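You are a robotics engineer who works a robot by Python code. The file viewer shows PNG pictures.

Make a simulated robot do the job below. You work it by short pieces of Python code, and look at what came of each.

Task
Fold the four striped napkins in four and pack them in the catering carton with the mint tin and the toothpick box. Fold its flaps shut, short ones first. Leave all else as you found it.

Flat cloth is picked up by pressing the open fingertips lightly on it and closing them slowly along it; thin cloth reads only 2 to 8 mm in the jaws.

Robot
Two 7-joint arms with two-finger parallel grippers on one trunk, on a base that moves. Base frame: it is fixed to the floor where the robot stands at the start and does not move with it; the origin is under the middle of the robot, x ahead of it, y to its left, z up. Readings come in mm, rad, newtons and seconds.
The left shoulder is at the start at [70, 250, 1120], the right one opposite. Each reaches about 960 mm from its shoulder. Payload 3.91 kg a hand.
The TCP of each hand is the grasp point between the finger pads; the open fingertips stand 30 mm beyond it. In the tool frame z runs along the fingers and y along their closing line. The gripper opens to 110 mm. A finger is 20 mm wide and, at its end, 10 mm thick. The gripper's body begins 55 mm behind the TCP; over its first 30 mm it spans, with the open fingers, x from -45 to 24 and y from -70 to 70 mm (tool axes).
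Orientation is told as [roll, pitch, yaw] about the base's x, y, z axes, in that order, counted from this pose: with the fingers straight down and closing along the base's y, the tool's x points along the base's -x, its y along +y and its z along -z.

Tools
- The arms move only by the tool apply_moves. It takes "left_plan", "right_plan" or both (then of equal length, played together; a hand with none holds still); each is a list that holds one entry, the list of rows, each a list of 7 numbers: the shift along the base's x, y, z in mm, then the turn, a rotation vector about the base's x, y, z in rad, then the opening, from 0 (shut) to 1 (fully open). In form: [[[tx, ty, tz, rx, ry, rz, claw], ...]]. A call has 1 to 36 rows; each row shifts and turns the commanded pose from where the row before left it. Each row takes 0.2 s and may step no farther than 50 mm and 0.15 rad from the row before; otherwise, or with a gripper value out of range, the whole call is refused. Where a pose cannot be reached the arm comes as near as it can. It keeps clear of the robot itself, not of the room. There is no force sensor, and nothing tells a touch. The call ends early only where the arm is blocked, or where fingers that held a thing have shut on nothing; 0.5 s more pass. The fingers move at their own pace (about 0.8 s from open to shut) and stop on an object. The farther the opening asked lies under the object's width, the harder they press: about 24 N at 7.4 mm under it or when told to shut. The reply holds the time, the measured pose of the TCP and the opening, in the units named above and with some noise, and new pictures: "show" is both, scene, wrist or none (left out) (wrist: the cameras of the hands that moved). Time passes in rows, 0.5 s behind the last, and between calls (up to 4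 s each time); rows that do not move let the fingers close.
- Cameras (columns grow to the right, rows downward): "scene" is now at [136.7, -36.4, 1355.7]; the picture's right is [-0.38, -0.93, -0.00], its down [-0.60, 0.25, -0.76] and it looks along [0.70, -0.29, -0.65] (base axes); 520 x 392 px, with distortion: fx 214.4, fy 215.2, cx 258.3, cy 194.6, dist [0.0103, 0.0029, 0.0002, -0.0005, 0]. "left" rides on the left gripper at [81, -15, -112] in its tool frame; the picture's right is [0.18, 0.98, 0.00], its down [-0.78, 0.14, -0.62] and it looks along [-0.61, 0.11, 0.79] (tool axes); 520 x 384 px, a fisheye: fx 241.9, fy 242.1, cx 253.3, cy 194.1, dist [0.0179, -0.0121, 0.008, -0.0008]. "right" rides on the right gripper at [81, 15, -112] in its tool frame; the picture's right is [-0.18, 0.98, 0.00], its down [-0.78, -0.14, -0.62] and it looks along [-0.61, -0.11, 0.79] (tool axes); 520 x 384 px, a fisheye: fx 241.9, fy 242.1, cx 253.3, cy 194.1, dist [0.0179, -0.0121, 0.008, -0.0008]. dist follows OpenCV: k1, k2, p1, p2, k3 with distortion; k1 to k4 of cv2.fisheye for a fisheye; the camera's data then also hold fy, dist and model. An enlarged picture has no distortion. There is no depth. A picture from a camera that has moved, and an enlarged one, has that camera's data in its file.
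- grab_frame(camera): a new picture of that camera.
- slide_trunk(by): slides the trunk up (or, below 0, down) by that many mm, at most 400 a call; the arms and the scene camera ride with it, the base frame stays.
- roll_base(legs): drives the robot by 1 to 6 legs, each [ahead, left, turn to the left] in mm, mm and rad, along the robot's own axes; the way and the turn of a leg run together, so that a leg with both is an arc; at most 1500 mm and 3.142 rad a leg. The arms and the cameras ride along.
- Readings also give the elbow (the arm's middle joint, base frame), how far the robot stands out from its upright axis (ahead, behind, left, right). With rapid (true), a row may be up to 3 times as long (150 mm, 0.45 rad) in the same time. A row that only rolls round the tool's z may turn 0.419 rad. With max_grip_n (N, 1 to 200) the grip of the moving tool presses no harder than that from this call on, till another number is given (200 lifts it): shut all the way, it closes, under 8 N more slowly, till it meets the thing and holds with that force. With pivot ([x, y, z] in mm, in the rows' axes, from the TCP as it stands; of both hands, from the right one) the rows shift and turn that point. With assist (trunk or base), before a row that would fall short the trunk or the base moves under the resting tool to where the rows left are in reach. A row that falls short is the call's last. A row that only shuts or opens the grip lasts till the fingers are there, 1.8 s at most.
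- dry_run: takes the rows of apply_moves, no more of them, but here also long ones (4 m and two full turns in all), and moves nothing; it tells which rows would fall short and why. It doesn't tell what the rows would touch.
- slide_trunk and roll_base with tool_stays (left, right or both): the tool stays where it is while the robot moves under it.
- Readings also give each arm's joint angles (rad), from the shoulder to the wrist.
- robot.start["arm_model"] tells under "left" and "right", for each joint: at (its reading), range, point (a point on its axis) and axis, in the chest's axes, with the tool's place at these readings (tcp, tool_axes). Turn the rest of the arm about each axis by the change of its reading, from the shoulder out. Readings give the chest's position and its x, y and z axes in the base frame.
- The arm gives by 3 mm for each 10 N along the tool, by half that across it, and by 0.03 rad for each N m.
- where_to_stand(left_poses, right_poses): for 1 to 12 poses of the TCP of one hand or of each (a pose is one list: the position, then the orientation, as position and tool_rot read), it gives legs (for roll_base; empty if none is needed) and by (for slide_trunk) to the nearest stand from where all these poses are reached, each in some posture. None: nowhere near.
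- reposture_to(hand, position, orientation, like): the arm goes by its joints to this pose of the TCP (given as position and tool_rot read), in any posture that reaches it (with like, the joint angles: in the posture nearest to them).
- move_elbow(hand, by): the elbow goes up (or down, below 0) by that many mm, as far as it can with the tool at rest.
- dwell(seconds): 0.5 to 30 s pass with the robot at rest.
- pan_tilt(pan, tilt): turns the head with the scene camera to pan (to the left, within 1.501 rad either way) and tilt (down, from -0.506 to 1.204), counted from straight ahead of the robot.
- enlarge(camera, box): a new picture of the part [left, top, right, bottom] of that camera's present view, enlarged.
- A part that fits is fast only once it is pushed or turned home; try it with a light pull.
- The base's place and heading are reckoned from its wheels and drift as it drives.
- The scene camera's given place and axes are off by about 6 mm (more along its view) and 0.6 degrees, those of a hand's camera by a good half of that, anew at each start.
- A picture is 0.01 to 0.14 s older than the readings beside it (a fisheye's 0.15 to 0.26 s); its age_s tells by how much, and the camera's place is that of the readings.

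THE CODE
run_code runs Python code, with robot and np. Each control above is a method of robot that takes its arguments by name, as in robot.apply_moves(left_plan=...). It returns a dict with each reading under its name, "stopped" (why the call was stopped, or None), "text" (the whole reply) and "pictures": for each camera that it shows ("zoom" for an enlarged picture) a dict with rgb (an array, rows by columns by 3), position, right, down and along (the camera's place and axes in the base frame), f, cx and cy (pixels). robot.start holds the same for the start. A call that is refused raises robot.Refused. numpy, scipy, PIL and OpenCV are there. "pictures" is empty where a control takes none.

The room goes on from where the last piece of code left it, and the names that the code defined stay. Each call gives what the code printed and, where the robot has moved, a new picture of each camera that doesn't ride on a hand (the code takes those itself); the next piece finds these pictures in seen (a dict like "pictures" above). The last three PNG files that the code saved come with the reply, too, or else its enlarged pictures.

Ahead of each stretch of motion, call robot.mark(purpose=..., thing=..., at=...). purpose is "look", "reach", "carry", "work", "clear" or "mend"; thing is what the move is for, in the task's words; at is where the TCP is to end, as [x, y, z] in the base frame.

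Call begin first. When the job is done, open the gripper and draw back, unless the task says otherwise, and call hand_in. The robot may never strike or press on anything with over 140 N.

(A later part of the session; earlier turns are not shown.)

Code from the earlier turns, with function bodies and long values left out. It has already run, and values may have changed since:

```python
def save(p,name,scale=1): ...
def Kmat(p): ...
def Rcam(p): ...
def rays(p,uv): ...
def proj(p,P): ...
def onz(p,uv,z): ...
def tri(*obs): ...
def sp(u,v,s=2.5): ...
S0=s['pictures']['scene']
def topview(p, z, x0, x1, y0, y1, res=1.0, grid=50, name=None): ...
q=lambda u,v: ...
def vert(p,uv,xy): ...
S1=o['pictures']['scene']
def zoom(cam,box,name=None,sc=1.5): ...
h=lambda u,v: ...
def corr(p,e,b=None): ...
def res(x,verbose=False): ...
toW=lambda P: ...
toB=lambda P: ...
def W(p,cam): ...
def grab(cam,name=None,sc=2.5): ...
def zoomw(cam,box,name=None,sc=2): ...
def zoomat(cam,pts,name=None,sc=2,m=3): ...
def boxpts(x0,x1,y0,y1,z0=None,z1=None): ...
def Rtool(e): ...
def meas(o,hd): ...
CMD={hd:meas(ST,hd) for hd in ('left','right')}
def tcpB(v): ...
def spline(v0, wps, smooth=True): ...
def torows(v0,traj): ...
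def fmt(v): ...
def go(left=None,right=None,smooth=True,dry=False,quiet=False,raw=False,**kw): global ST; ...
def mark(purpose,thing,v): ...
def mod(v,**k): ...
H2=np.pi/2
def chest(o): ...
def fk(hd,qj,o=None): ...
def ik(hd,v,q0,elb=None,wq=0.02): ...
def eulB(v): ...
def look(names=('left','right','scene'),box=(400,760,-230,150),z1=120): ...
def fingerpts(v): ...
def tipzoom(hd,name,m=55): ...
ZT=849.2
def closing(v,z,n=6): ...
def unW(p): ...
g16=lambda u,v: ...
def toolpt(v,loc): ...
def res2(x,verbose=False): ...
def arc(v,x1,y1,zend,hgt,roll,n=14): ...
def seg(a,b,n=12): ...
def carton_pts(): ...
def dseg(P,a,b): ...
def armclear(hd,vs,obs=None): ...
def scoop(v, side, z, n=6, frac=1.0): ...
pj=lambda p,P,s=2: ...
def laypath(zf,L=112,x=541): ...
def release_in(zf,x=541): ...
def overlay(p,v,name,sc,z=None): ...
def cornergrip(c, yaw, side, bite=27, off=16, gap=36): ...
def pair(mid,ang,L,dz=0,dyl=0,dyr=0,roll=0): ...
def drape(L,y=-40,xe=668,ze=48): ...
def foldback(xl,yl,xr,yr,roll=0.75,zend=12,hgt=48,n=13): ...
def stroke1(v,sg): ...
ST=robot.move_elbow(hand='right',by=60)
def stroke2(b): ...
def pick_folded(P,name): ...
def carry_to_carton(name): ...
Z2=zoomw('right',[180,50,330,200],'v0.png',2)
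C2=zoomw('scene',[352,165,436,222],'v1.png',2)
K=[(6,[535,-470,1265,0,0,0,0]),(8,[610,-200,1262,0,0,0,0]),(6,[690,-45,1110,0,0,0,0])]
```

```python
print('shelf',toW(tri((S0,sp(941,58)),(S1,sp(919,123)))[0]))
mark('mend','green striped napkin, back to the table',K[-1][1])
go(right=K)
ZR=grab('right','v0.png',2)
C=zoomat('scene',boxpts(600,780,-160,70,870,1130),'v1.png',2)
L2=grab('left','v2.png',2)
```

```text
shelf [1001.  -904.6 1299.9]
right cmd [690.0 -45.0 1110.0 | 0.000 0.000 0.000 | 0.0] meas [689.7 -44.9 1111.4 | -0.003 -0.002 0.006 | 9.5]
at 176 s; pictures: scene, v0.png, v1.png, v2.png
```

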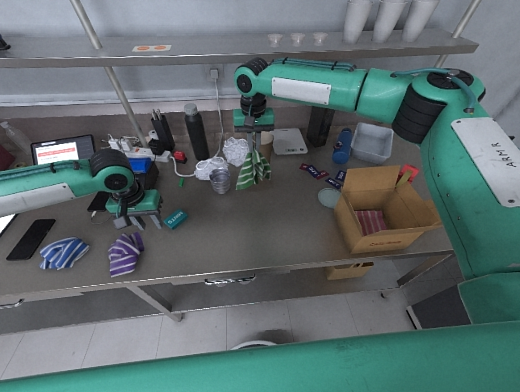

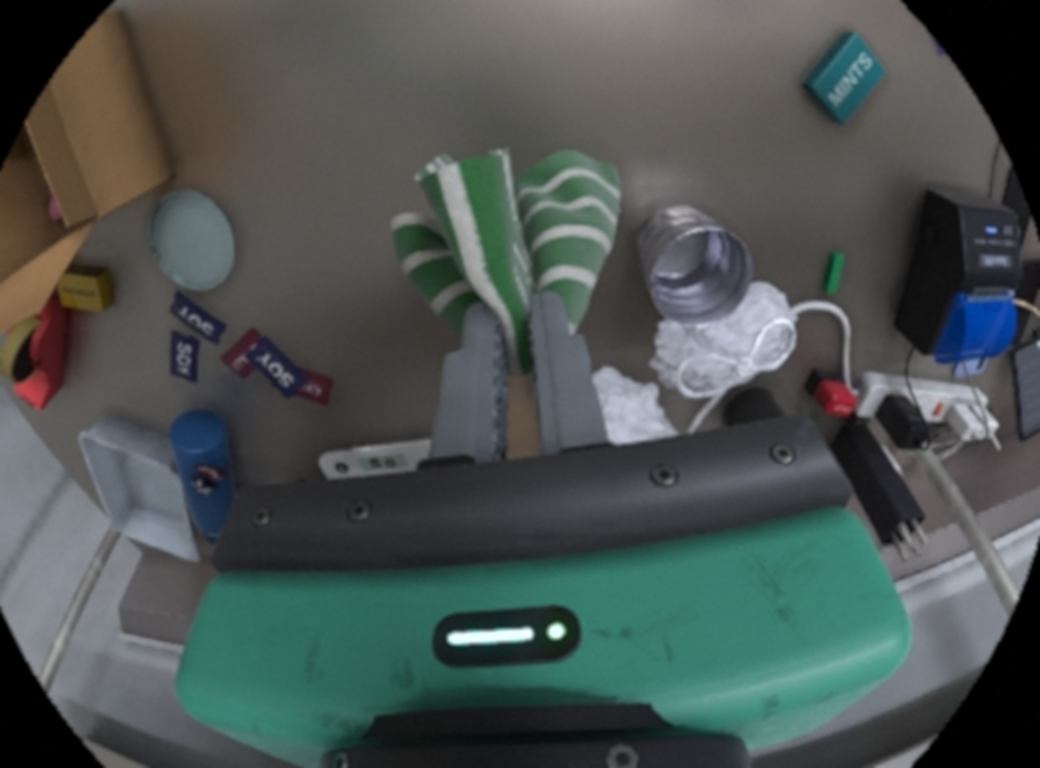

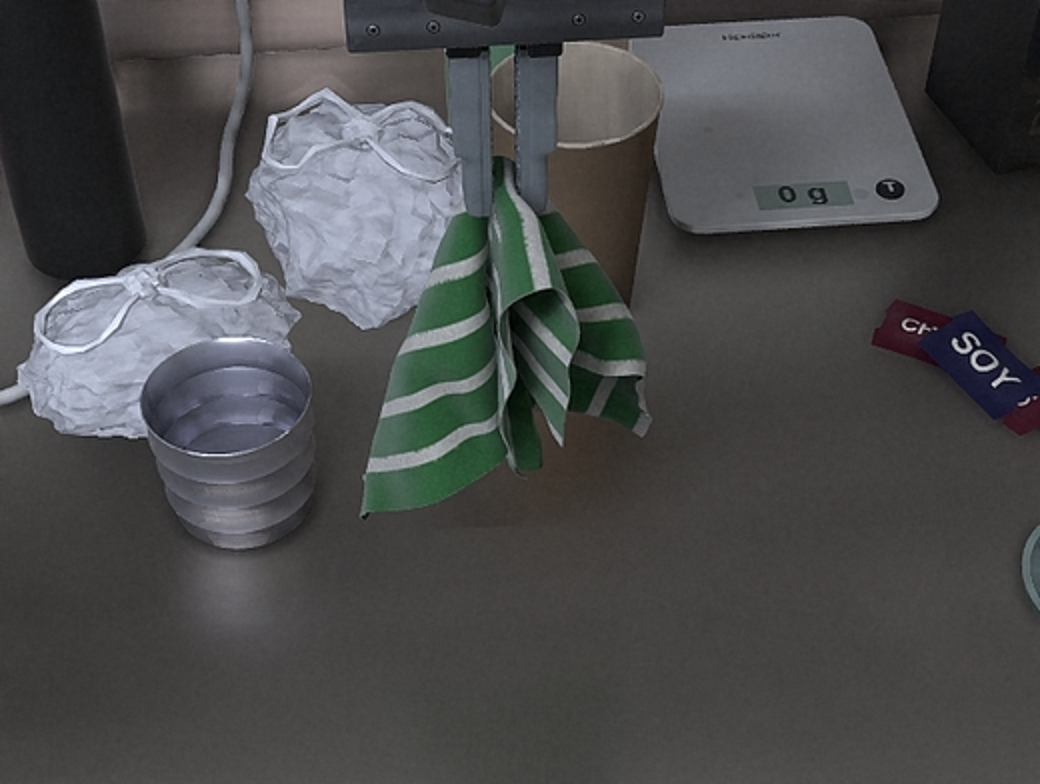

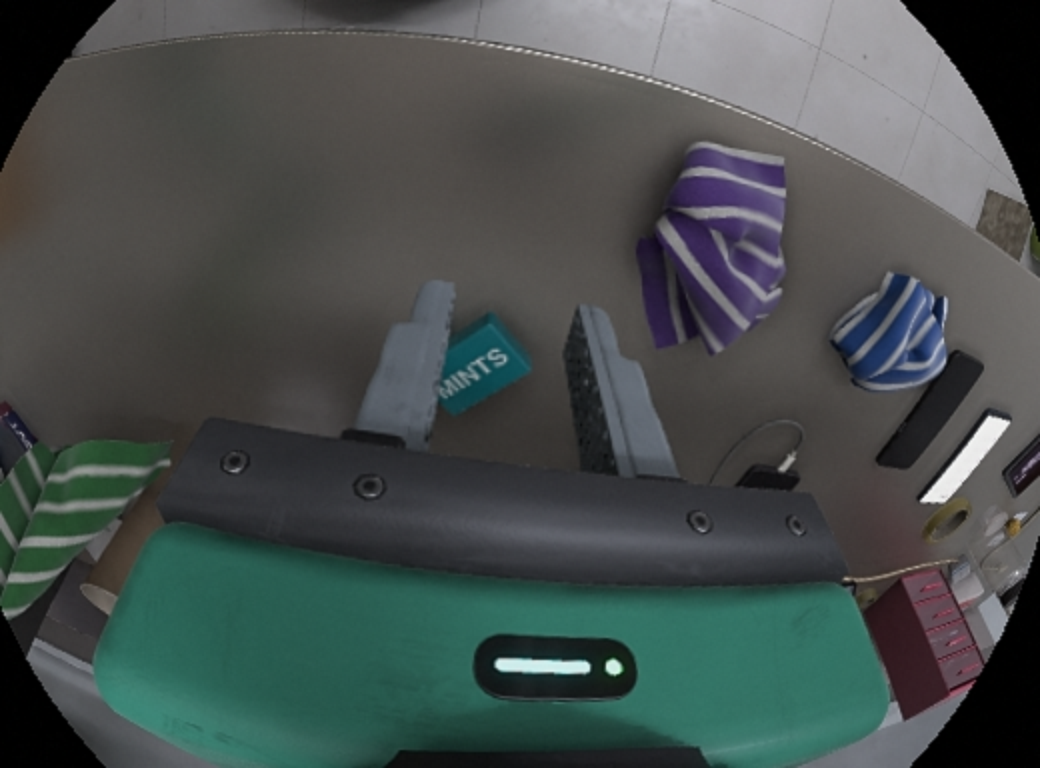

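```python
TP1=zoomw('right',[26,122,66,168],'v0.png',1.6)
L3=zoomw('left',[0,205,95,315],'v1.png',1.8)
TN1=zoomw('right',[395,8,450,68],'v2.png',1.2)
print(tri((C,h(362,518)),(L2,h(171,441))))
```

```text
(array([699.9,  25.3, 920.2]), [0.9, 0.9])
at 177 s; pictures: v0.png, v1.png, v2.png
```

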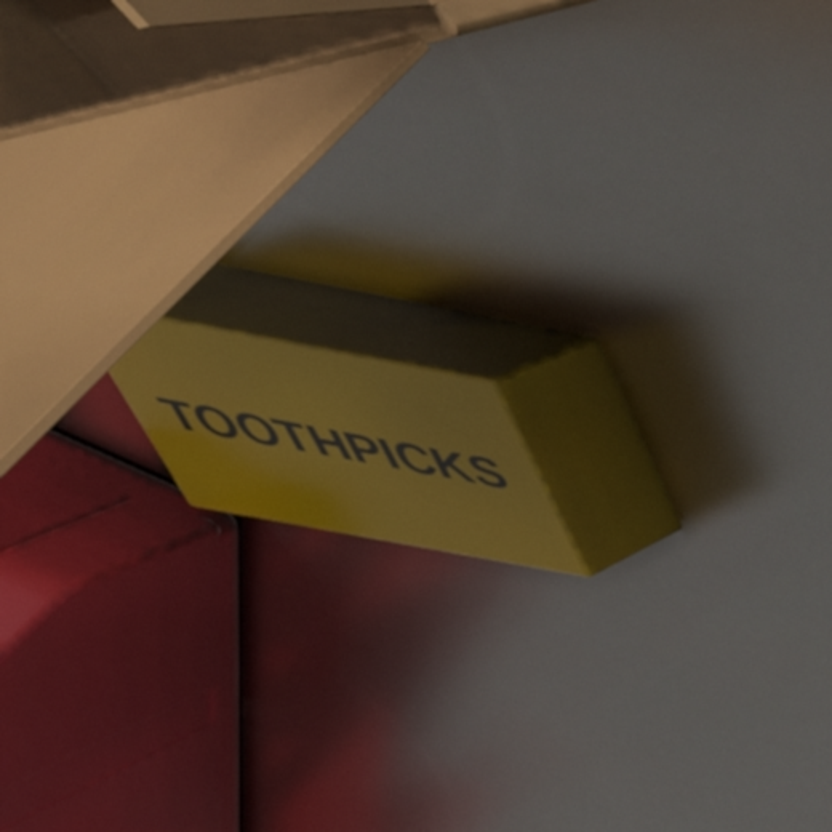

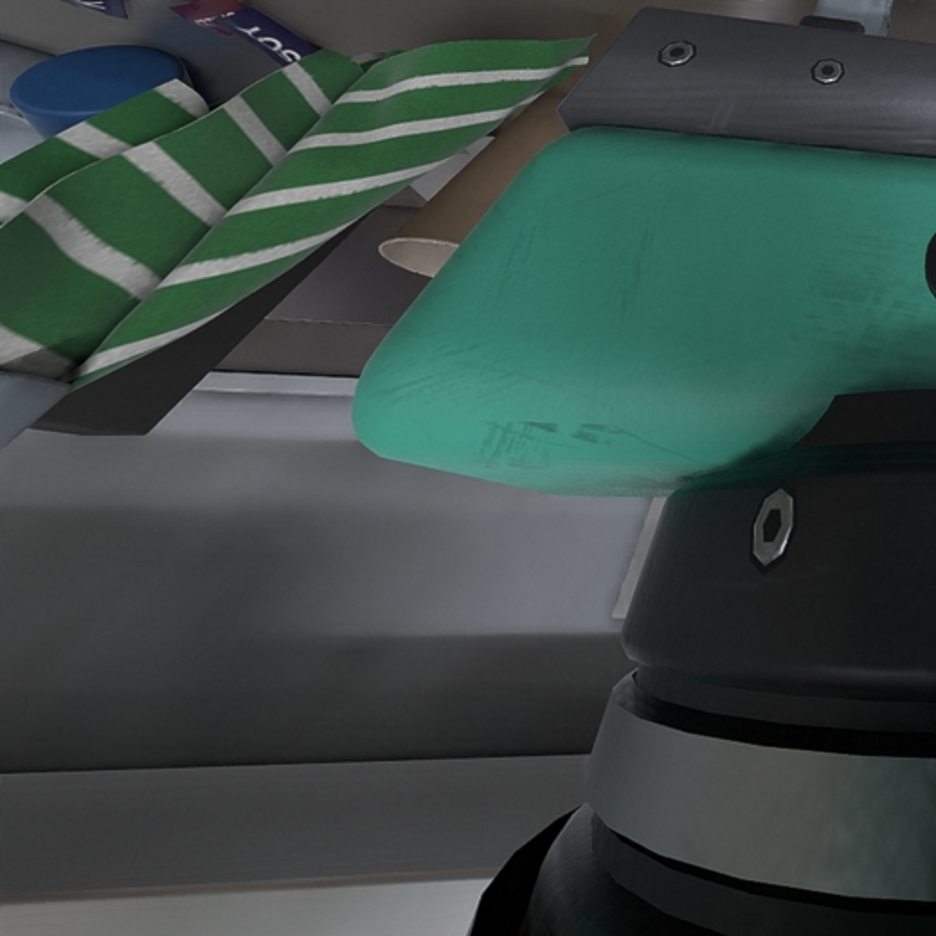

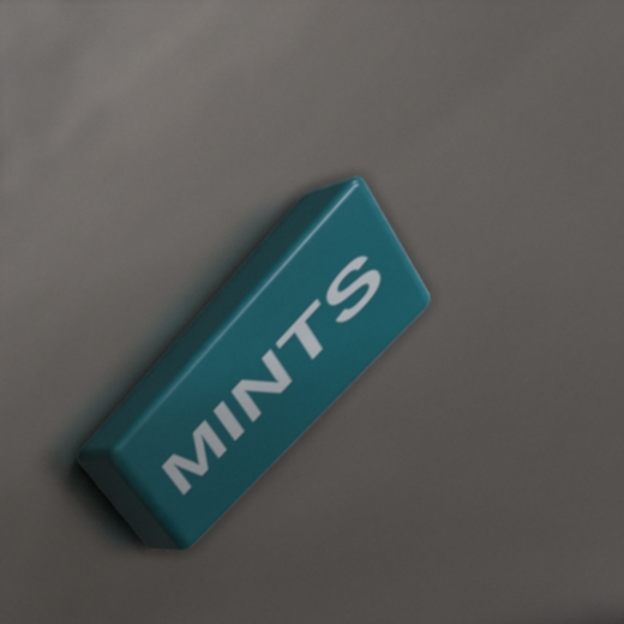

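```python
K=[(3,[682,-45,1042,0,0,0,0]),(3,[635,-45,985,0,0,0,0]),(4,[555,-45,918,0,0,0,0]),(5,[470,-45,880,0,0,0,0])]
mark('mend','green striped napkin, lay it out again',K[-1][1])
go(right=K)
ZR=grab('right','v0.png',2)
C=zoomat('scene',boxpts(420,740,-200,110,ZT,ZT+30),'v1.png',2)
L2=zoomat('left',boxpts(440,720,-150,80,ZT,ZT+30),'v2.png',2)
```

```text
right cmd [470.0 -45.0 880.0 | 0.000 0.000 0.000 | 0.0] meas [469.5 -45.8 881.3 | -0.002 -0.002 0.006 | 9.5]
at 181 s; pictures: scene, v0.png, v1.png, v2.png
```

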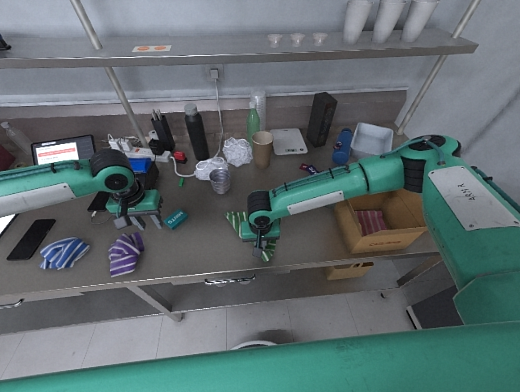

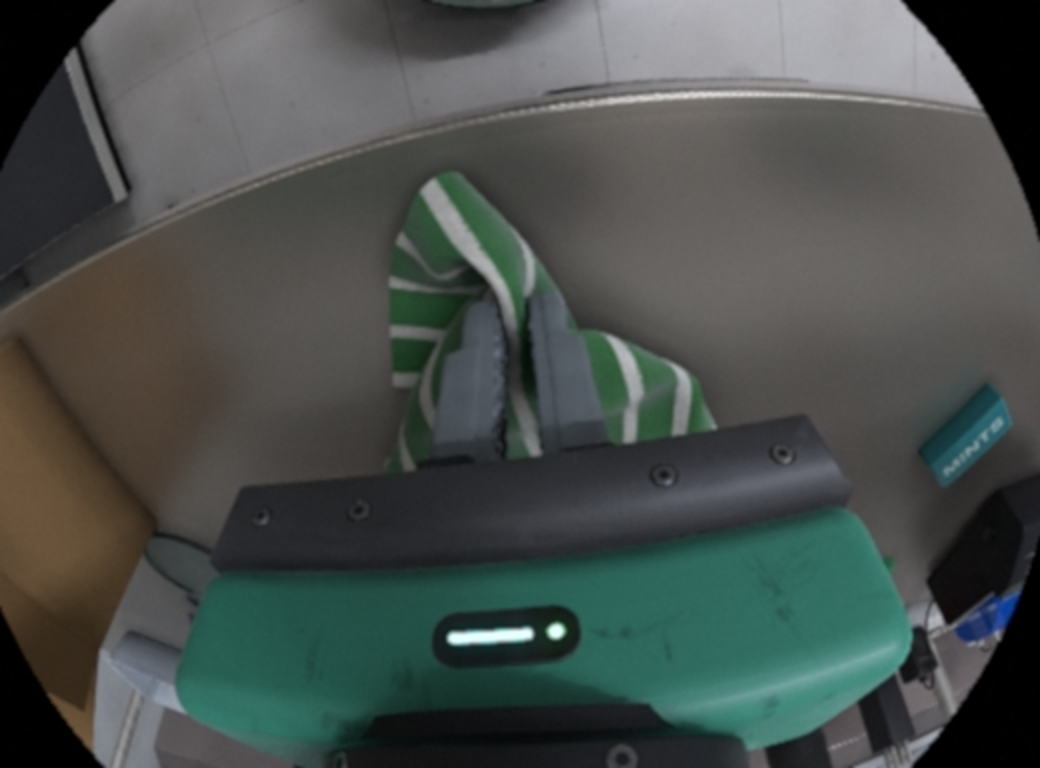

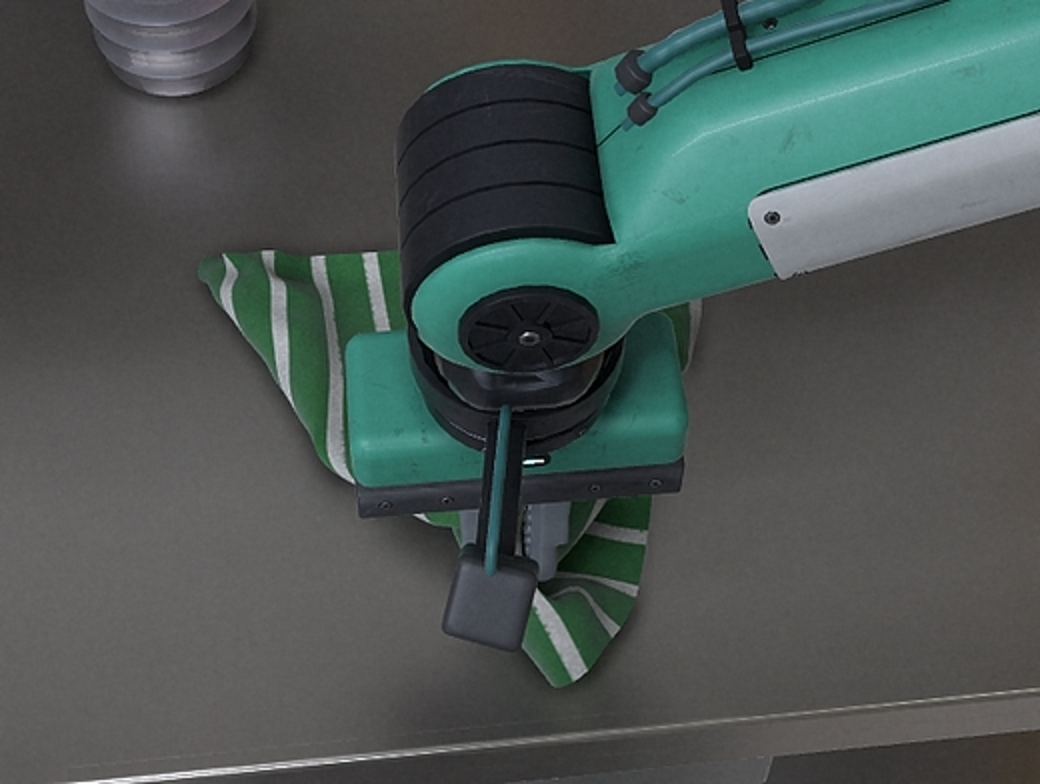

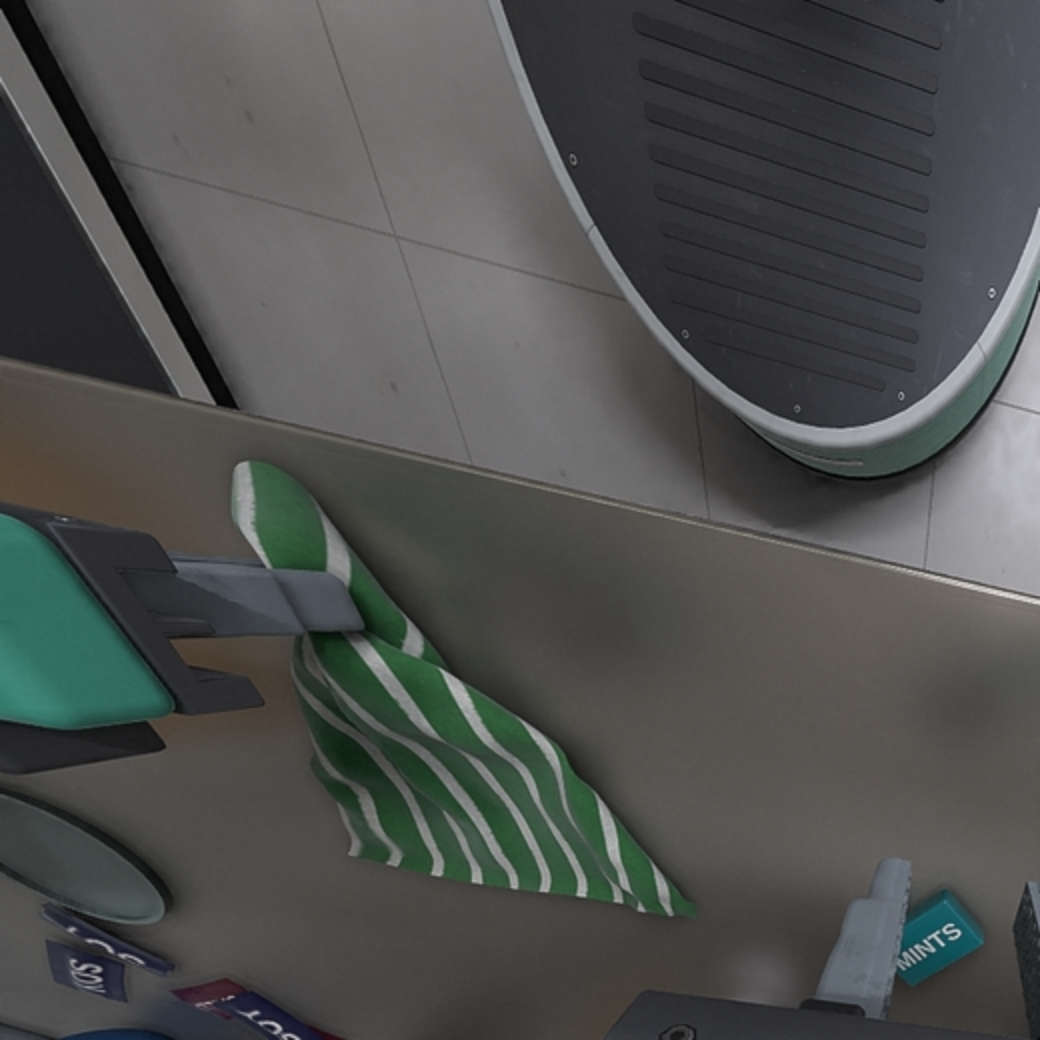

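```python
cl=tri((C,h(196,270)),(L2,h(697,912)))[0]; cr=onz(L2,[h(349,856)],ZT+3)[0]; print(cl,cr)
b=CMD['right']
hl=np.array([cl[0]-10,cl[1]-16,ZT+60,0,0,-H2,38]); hr=np.array([cr[0]-10,cr[1]+16,ZT+60,0,0,H2,38])
mark('mend','green striped napkin, far corners',hr)
go(right=[(2,mod(b,g=34,dz=4)),(3,mod(b,g=38,z=ZT+90,w=0.15,dx=8)),(12,hr)],left=[(3,mod(CMD['left'],dx=5,dy=-12,w=-0.2)),(14,hl)])
ZL=tipzoom('left','v0.png',100); ZR=tipzoom('right','v1.png',100)
C=zoomat('scene',boxpts(420,700,-200,110,ZT,ZT+30),'v2.png',2)
```

```text
[638.3  81.4 855.3] [ 636.8 -157.9  852.2]
left cmd [628.3 65.4 909.2 | 0.000 0.000 -1.571 | 38.0] meas [627.2 66.8 909.4 | -0.003 0.004 -1.570 | 38.1]
right cmd [626.8 -141.9 909.2 | 0.000 0.000 1.571 | 38.0] meas [627.0 -142.2 910.1 | -0.005 -0.005 1.576 | 36.6]
at 185 s; pictures: scene, v0.png, v1.png, v2.png
```

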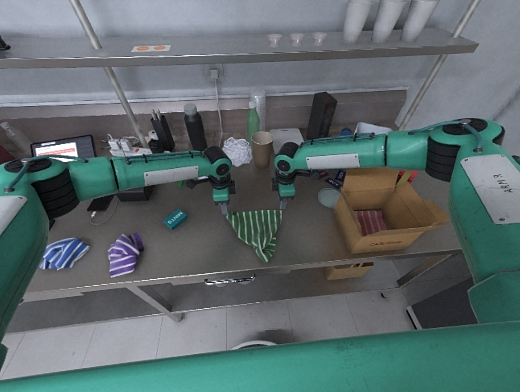

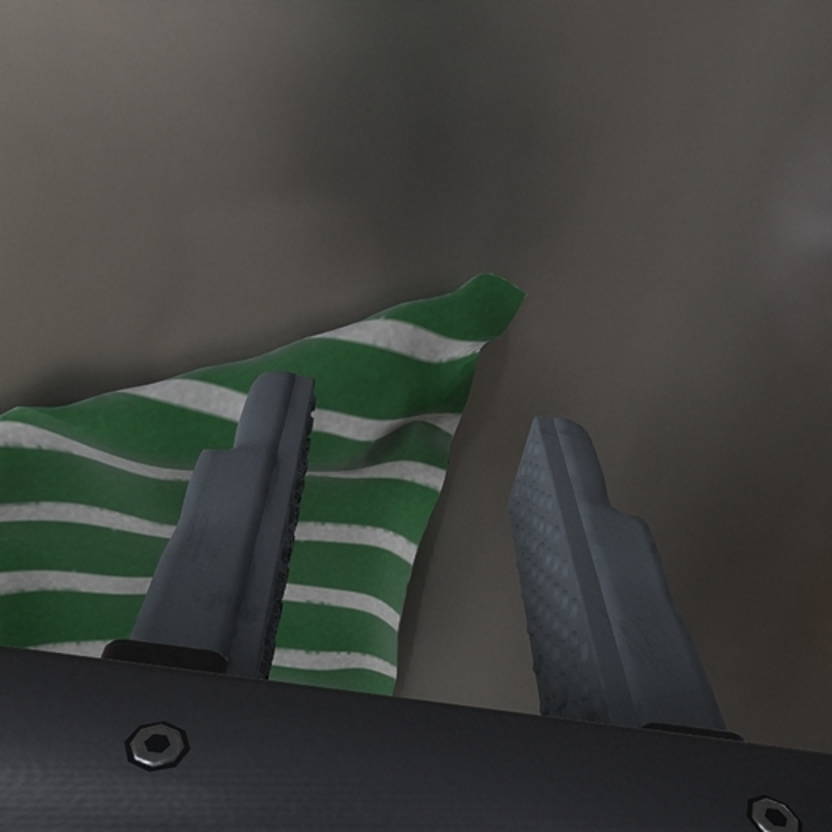

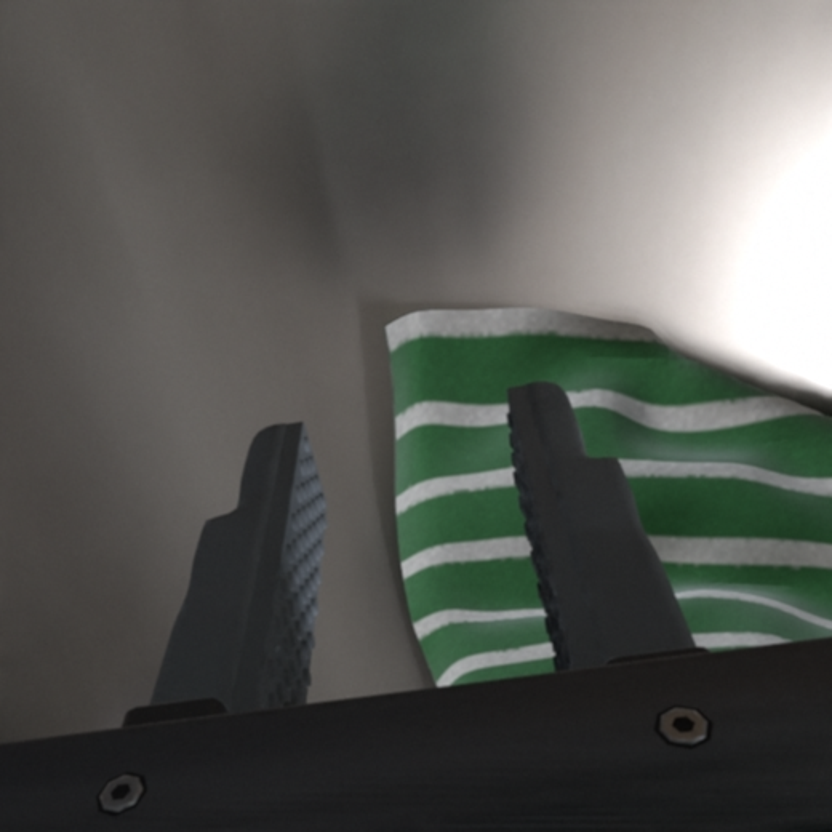

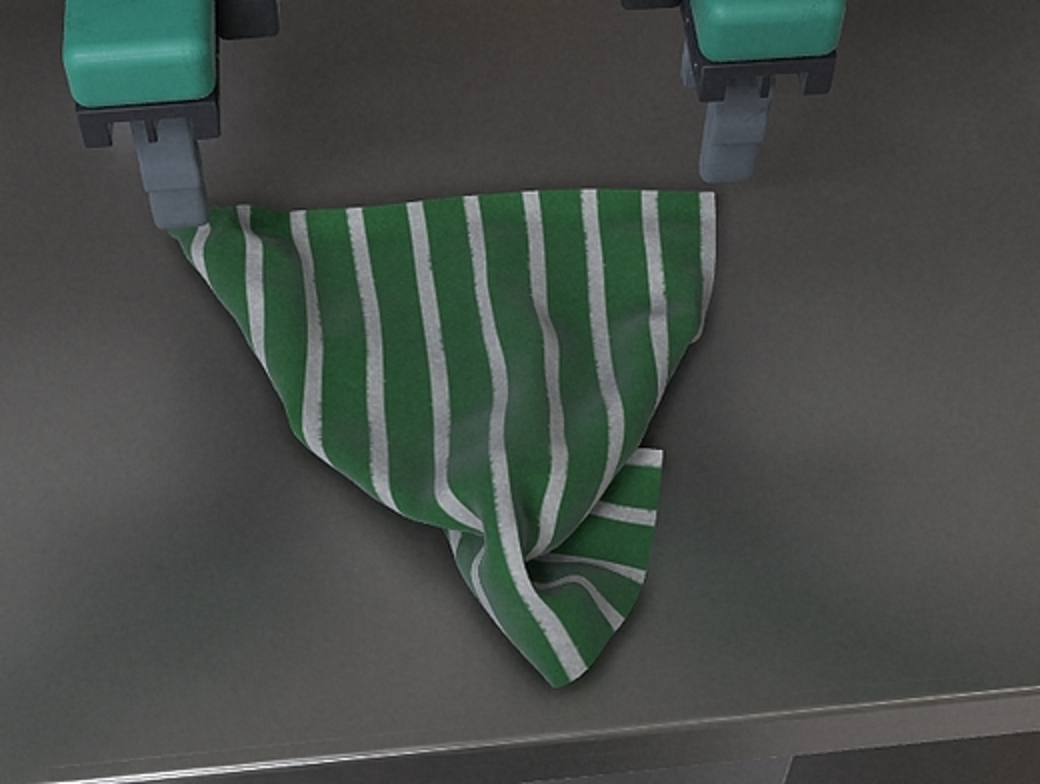

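```python
print('R corner',tri((C,h(716,193)),(ZR,g16(386,326))),'R s2',tri((C,h(650,191)),(ZR,g16(396,429))))
print('L s2',tri((C,h(244,206)),(ZL,g16(462,421))),'L s3',tri((C,h(298,211)),(ZL,g16(445,480))), 'Lcorner',tri((L2,h(697,912)),(ZL,g16(526,294))),'L s1',tri((L2,h(672,915)),(ZL,g16(481,347))))
```

```text
R corner (array([ 631.4, -147.6,  860.9]), [0.2, 0.2]) R s2 (array([ 634. , -120.4,  861.8]), [0.4, 0.4])
L s2 (array([642.5,  48.7, 861. ]), [0.3, 0.3]) L s3 (array([643.1,  26.9, 853.7]), [0.3, 0.3]) Lcorner (array([653.9,  71.5, 834.1]), [2.1, 2.1]) L s1 (array([642.4,  65.5, 857.9]), [1.7, 1.7])
at 185 s; pictures: none, as the robot has not moved
```

```python
gL=np.array([638,52,ZT-2.8,-0.035,0,-H2,38.]); gR=np.array([626,-131.5,ZT-2.4,0.035,0,H2,38.])
go(left=[(3,mod(gL,z=ZT+14)),(2,gL)],right=[(3,mod(gR,z=ZT+14)),(2,gR)])
ZL=tipzoom('left','v0.png',70); ZR=tipzoom('right','v1.png',70)
```

```text
left cmd [638.0 52.0 846.4 | -0.035 0.000 -1.571 | 38.0] meas [637.5 53.8 849.4 | -0.037 0.003 -1.568 | 38.1]
right cmd [626.0 -131.5 846.8 | 0.035 0.000 1.571 | 38.0] meas [625.6 -131.4 848.6 | 0.032 0.000 1.575 | 36.6]
at 187 s; pictures: scene, v0.png, v1.png
```

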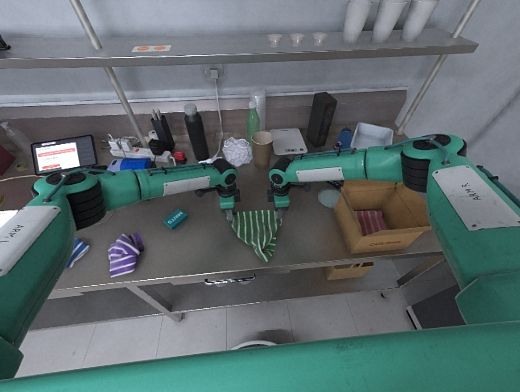

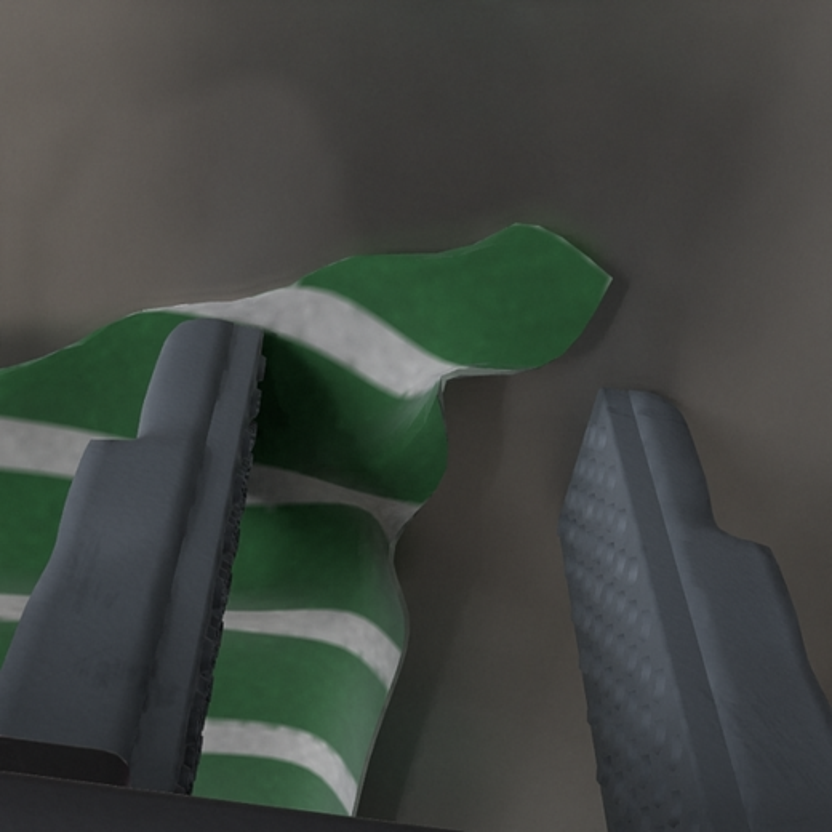

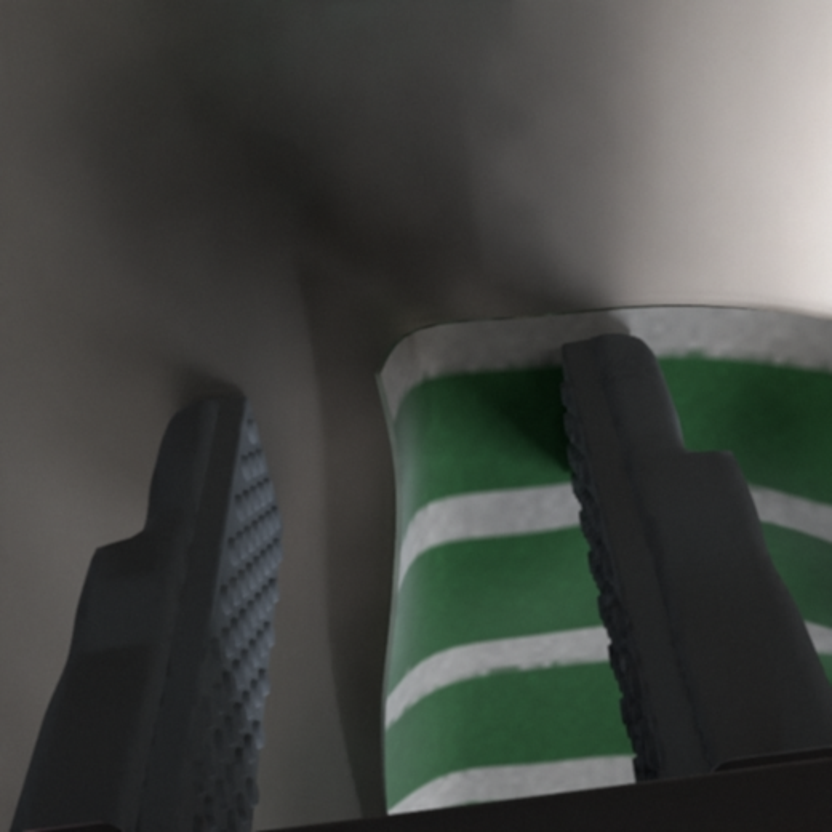

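```python
go(left=scoop(gL,+1,gL[2],frac=0.7),right=scoop(gR,-1,gR[2],frac=0.7),raw=True)
ZL=tipzoom('left','v0.png',70); ZR=tipzoom('right','v1.png',70)
```

```text
left cmd [626.1 52.0 846.4 | -0.035 0.000 -1.571 | 0.0] meas [625.3 53.3 849.7 | -0.033 0.002 -1.570 | 2.0]
right cmd [614.1 -131.5 846.8 | 0.035 0.000 1.571 | 0.0] meas [613.7 -131.8 849.0 | 0.035 -0.003 1.573 | 1.9]
at 189 s; pictures: scene, v0.png, v1.png
```

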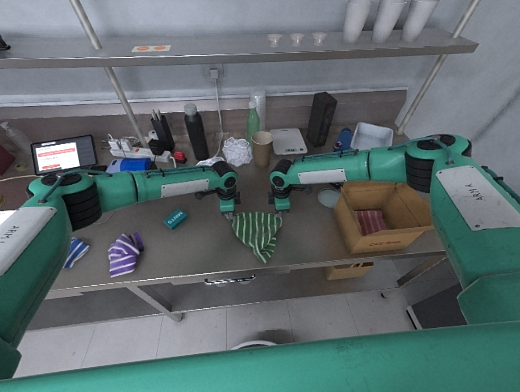

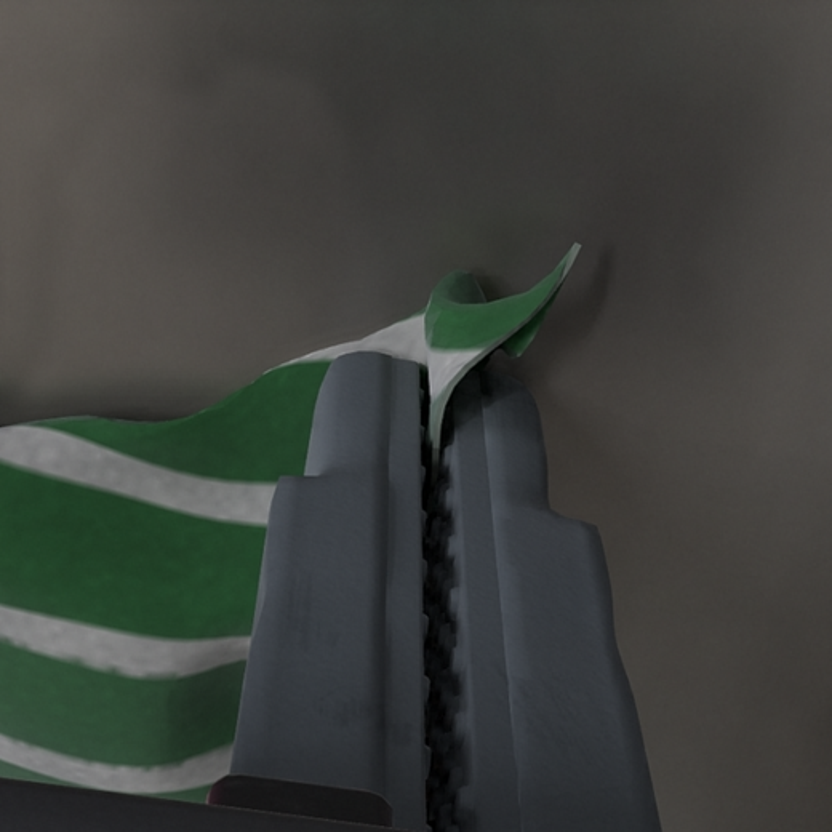

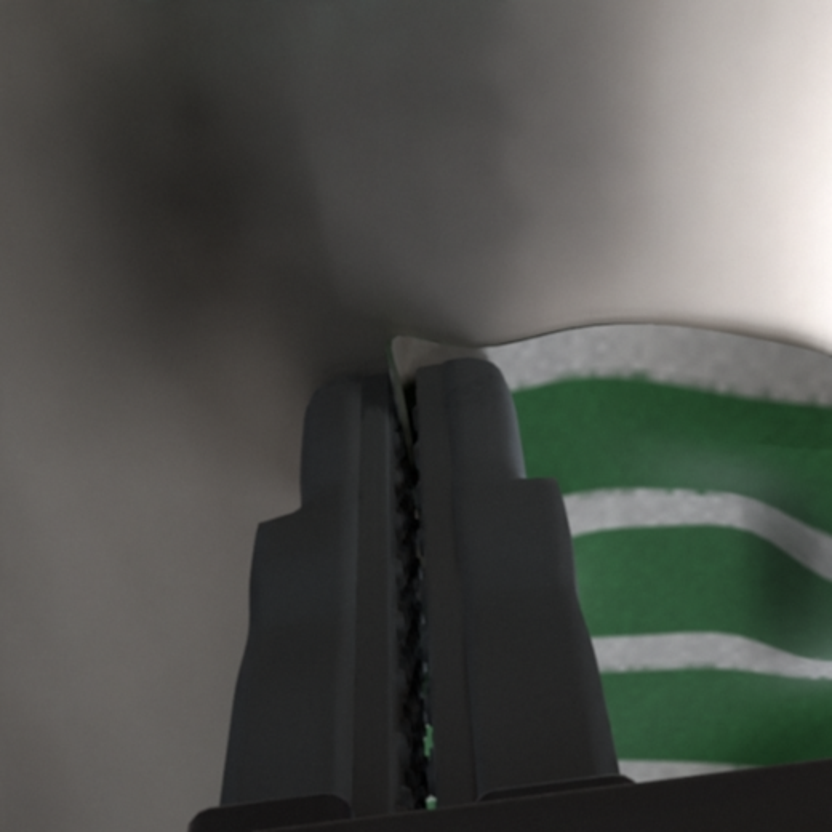

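```python
K=[(5,pair([585,-42,ZT+130],H2,188)),(5,pair([490,-45,ZT+245],H2,191)),(5,pair([395,-47,1100],H2,192))]
mark('work','green striped napkin, spread it',K[-1][1][1])
go(left=[(n,k[0]) for n,k in K],right=[(n,k[1]) for n,k in K])
V={c:grab(c,'v%d.png'%i,1.5) for i,c in enumerate(('left','right'))}
C=zoomat('scene',boxpts(380,460,-190,110,850,1130),'v2.png',2)
```

```text
left cmd [395.0 49.0 1100.0 | 0.000 0.000 -1.571 | 0.0] meas [393.4 50.7 1101.1 | -0.002 -0.005 -1.568 | 2.0]
right cmd [395.0 -143.0 1100.0 | 0.000 0.000 1.571 | 0.0] meas [394.8 -142.7 1101.5 | -0.007 -0.005 1.572 | 1.9]
at 193 s; pictures: scene, v0.png, v1.png, v2.png
```

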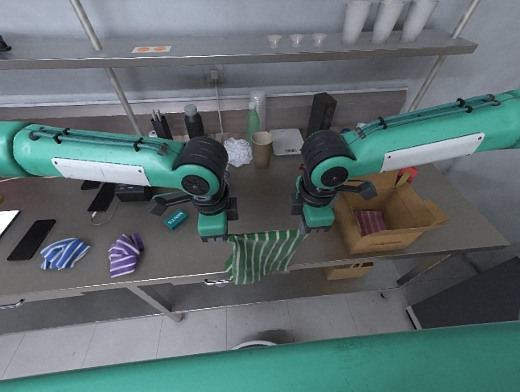

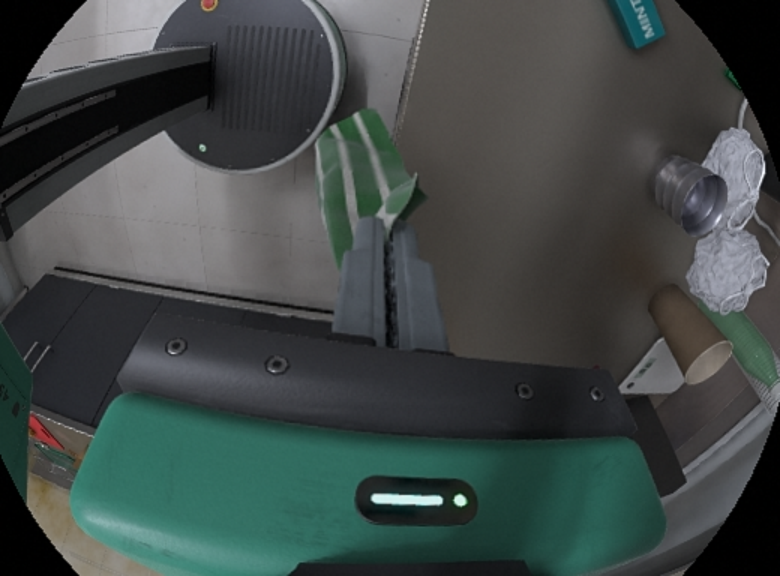

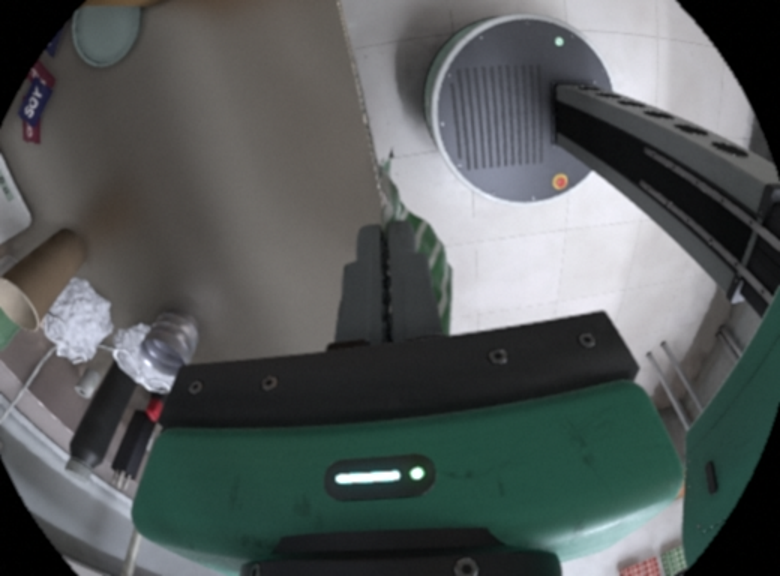

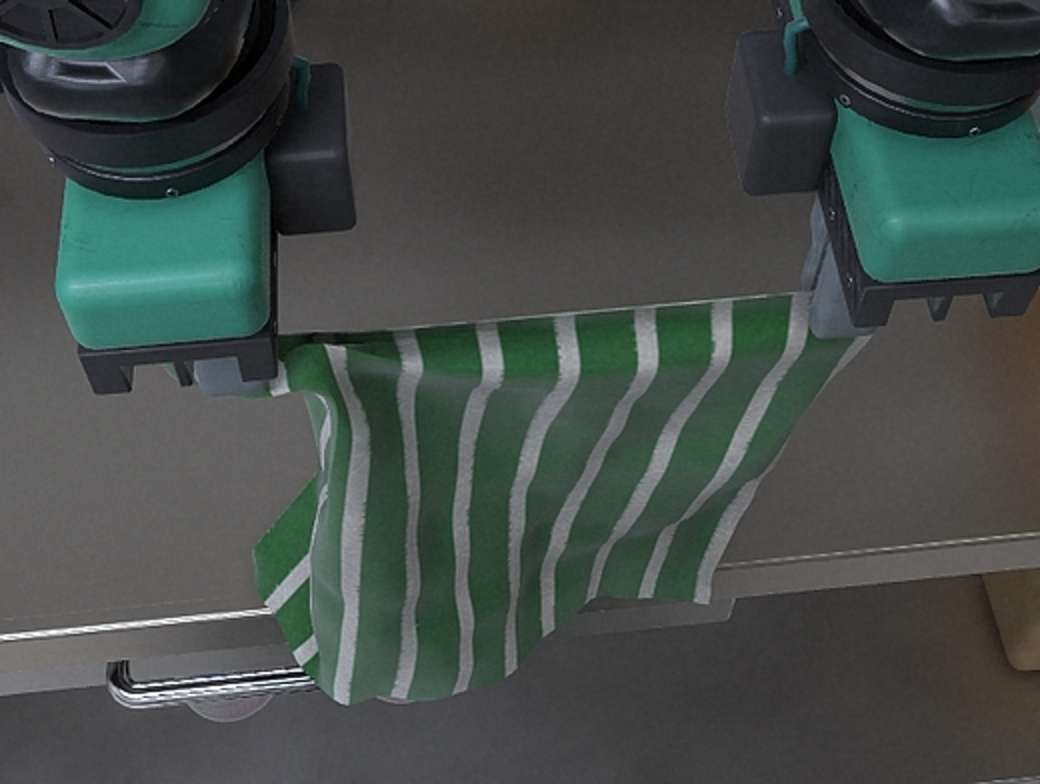

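```python
K=[(4,pair([392,-15,ZT+185],H2,191)),(4,pair([455,-35,ZT+135],H2,191)),(5,pair([580,-50,ZT+78],H2,191)),(5,pair([668,-52,ZT+45],H2,191))]
mark('work','green striped napkin, lay it flat',K[-1][1][1])
go(left=[(n,k[0]) for n,k in K],right=[(n,k[1]) for n,k in K])
V=look(box=(420,720,-200,120),z1=40)
```

```text
left cmd [668.0 43.5 894.2 | 0.000 0.000 -1.571 | 0.0] meas [665.6 44.4 894.5 | -0.005 -0.003 -1.572 | 2.0]
right cmd [668.0 -147.5 894.2 | 0.000 0.000 1.571 | 0.0] meas [667.2 -147.2 895.5 | -0.004 -0.005 1.572 | 1.7]
at 197 s; pictures: scene, v0.png, v1.png, v2.png
```

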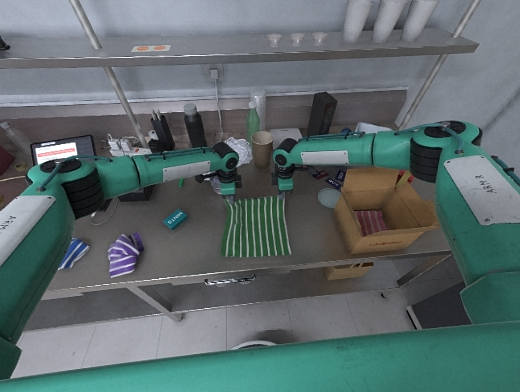

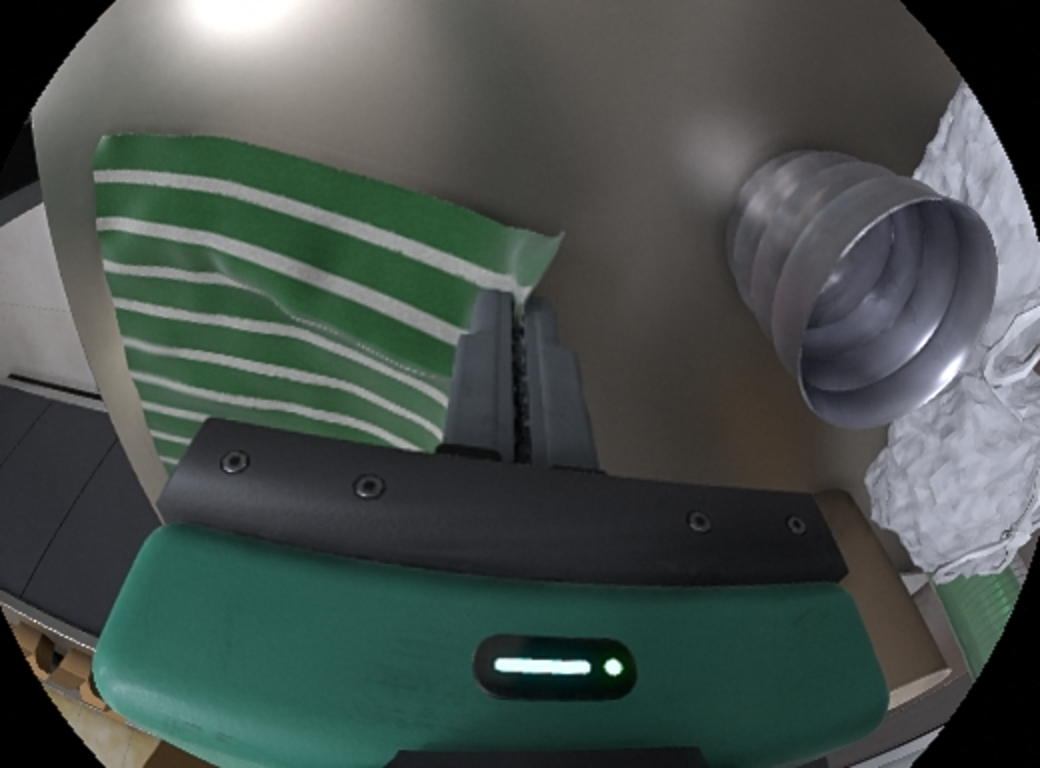

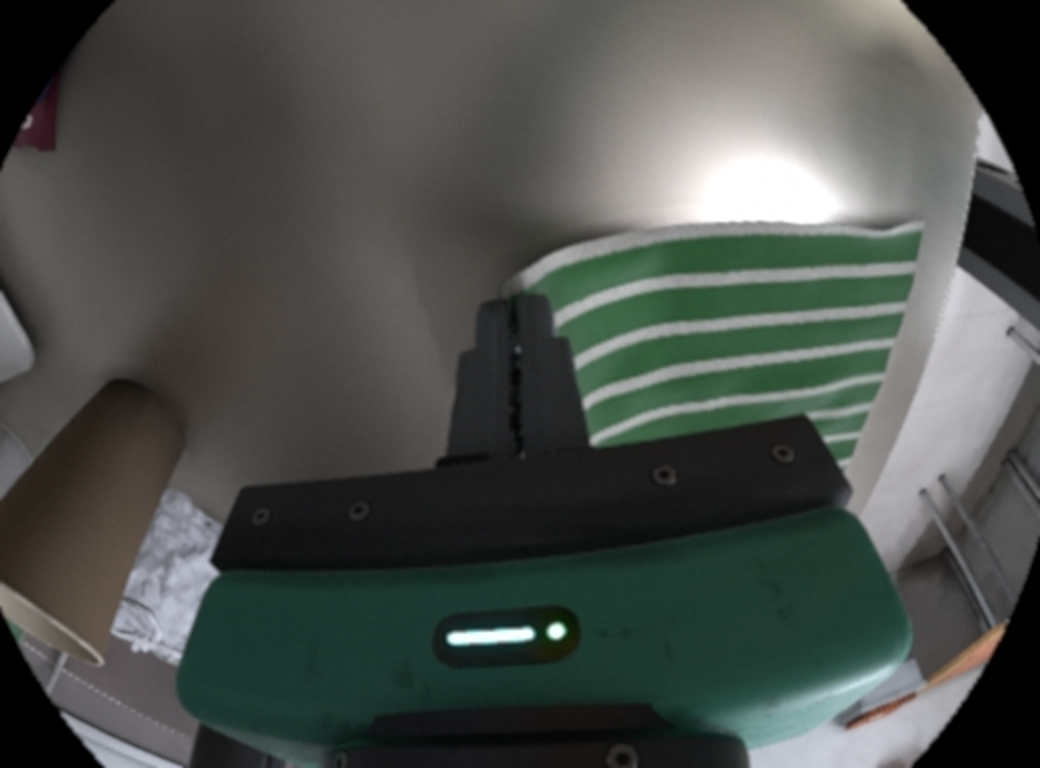

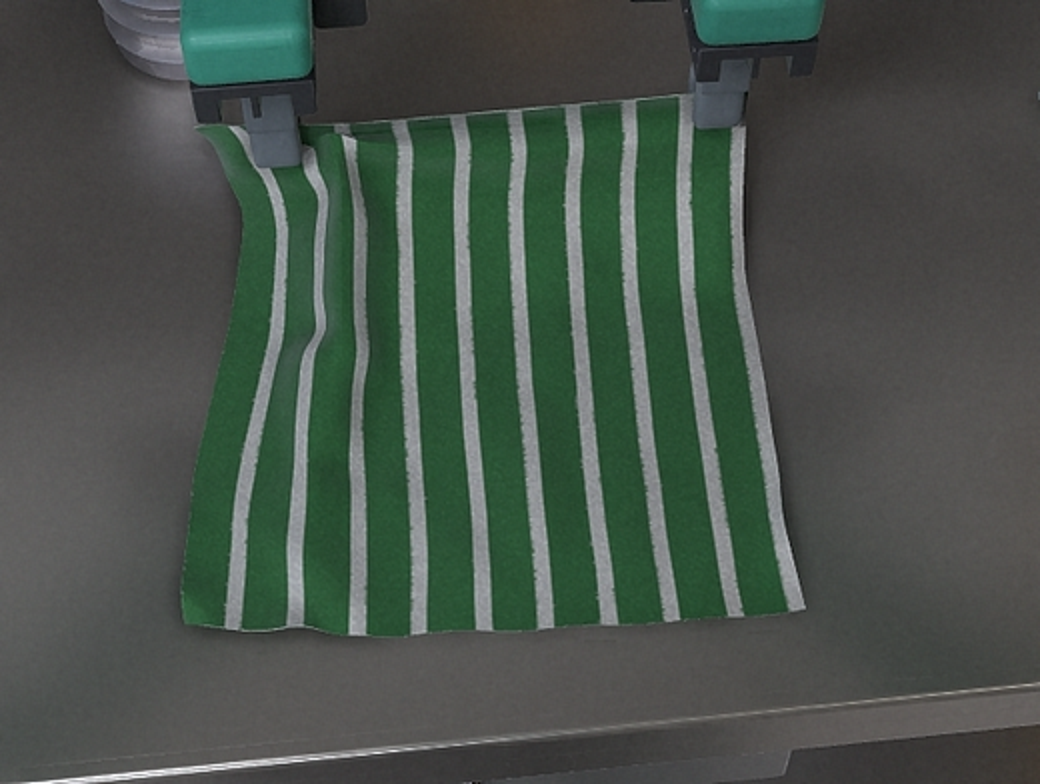

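```python
N=onz(V['scene'],[h(183,623),h(500,631),h(805,609)],ZT+1); print(N)
ym=(N[0,1]+N[2,1])/2-10   # the left pinch sits 20 mm farther in than the right one
F=foldback(N[0,0]+22,ym+95,N[2,0]+23,ym-95,roll=0.7)
print(fmt(F['left'][-1][1]),fmt(F['right'][-1][1]),toW(ST['right_elbow']))
armclear('right',[w[1] for w in F['right']])
```

```text
[[ 468.7   89.4  850.2]
 [ 454.2  -33.   850.2]
 [ 452.3 -152.4  850.2]]
[490.7 53.5 861.2 | 0.700 0.000 -1.571 | 0.0] [475.3 -136.5 861.2 | -0.700 0.000 1.571 | 0.0] [ 439.4 -400.  1277.8]
[604.4 -143.9 929.2 | -0.210 0.000 1.571 | 0.0] q [1.53, 0.58, -1.99, 1.75, 1.23, -1.08, -0.27] err 0.0 elbow [ 419. -450. 1299.] axis dist fore 200 upper 248 wrist 191
[529.3 -139.6 917.2 | -0.476 0.000 1.571 | 0.0] q [1.41, 0.66, -2.0, 2.08, 0.66, -1.21, 0.15] err 0.0 elbow [ 395. -479. 1258.] axis dist fore 144 upper 208 wrist 197
[475.3 -136.5 861.2 | -0.700 0.000 1.571 | 0.0] q [1.19, 0.63, -2.1, 2.14, 0.14, -1.38, 0.4] err 0.0 elbow [ 380. -469. 1186.] axis dist fore 87 upper 137 wrist 213
at 197 s; pictures: none, as the robot has not moved
```

```python
F=foldback(487,53,474,-137,roll=0.7)
mark('work','green striped napkin, first fold',F['right'][-1][1])
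go(**F)
ZL=tipzoom('left','v0.png',100); ZR=tipzoom('right','v1.png',100)
C=zoomat('scene',boxpts(420,680,-200,110,ZT,ZT+40),'v2.png',2)
```

```text
left cmd [487.0 53.0 861.2 | 0.700 0.000 -1.571 | 0.0] meas [484.7 54.4 861.6 | 0.698 0.000 -1.575 | 2.0]
right cmd [474.0 -137.0 861.2 | -0.700 0.000 1.571 | 0.0] meas [472.8 -136.3 863.6 | -0.702 -0.007 1.581 | 1.7]
at 200 s; pictures: scene, v0.png, v1.png, v2.png
```

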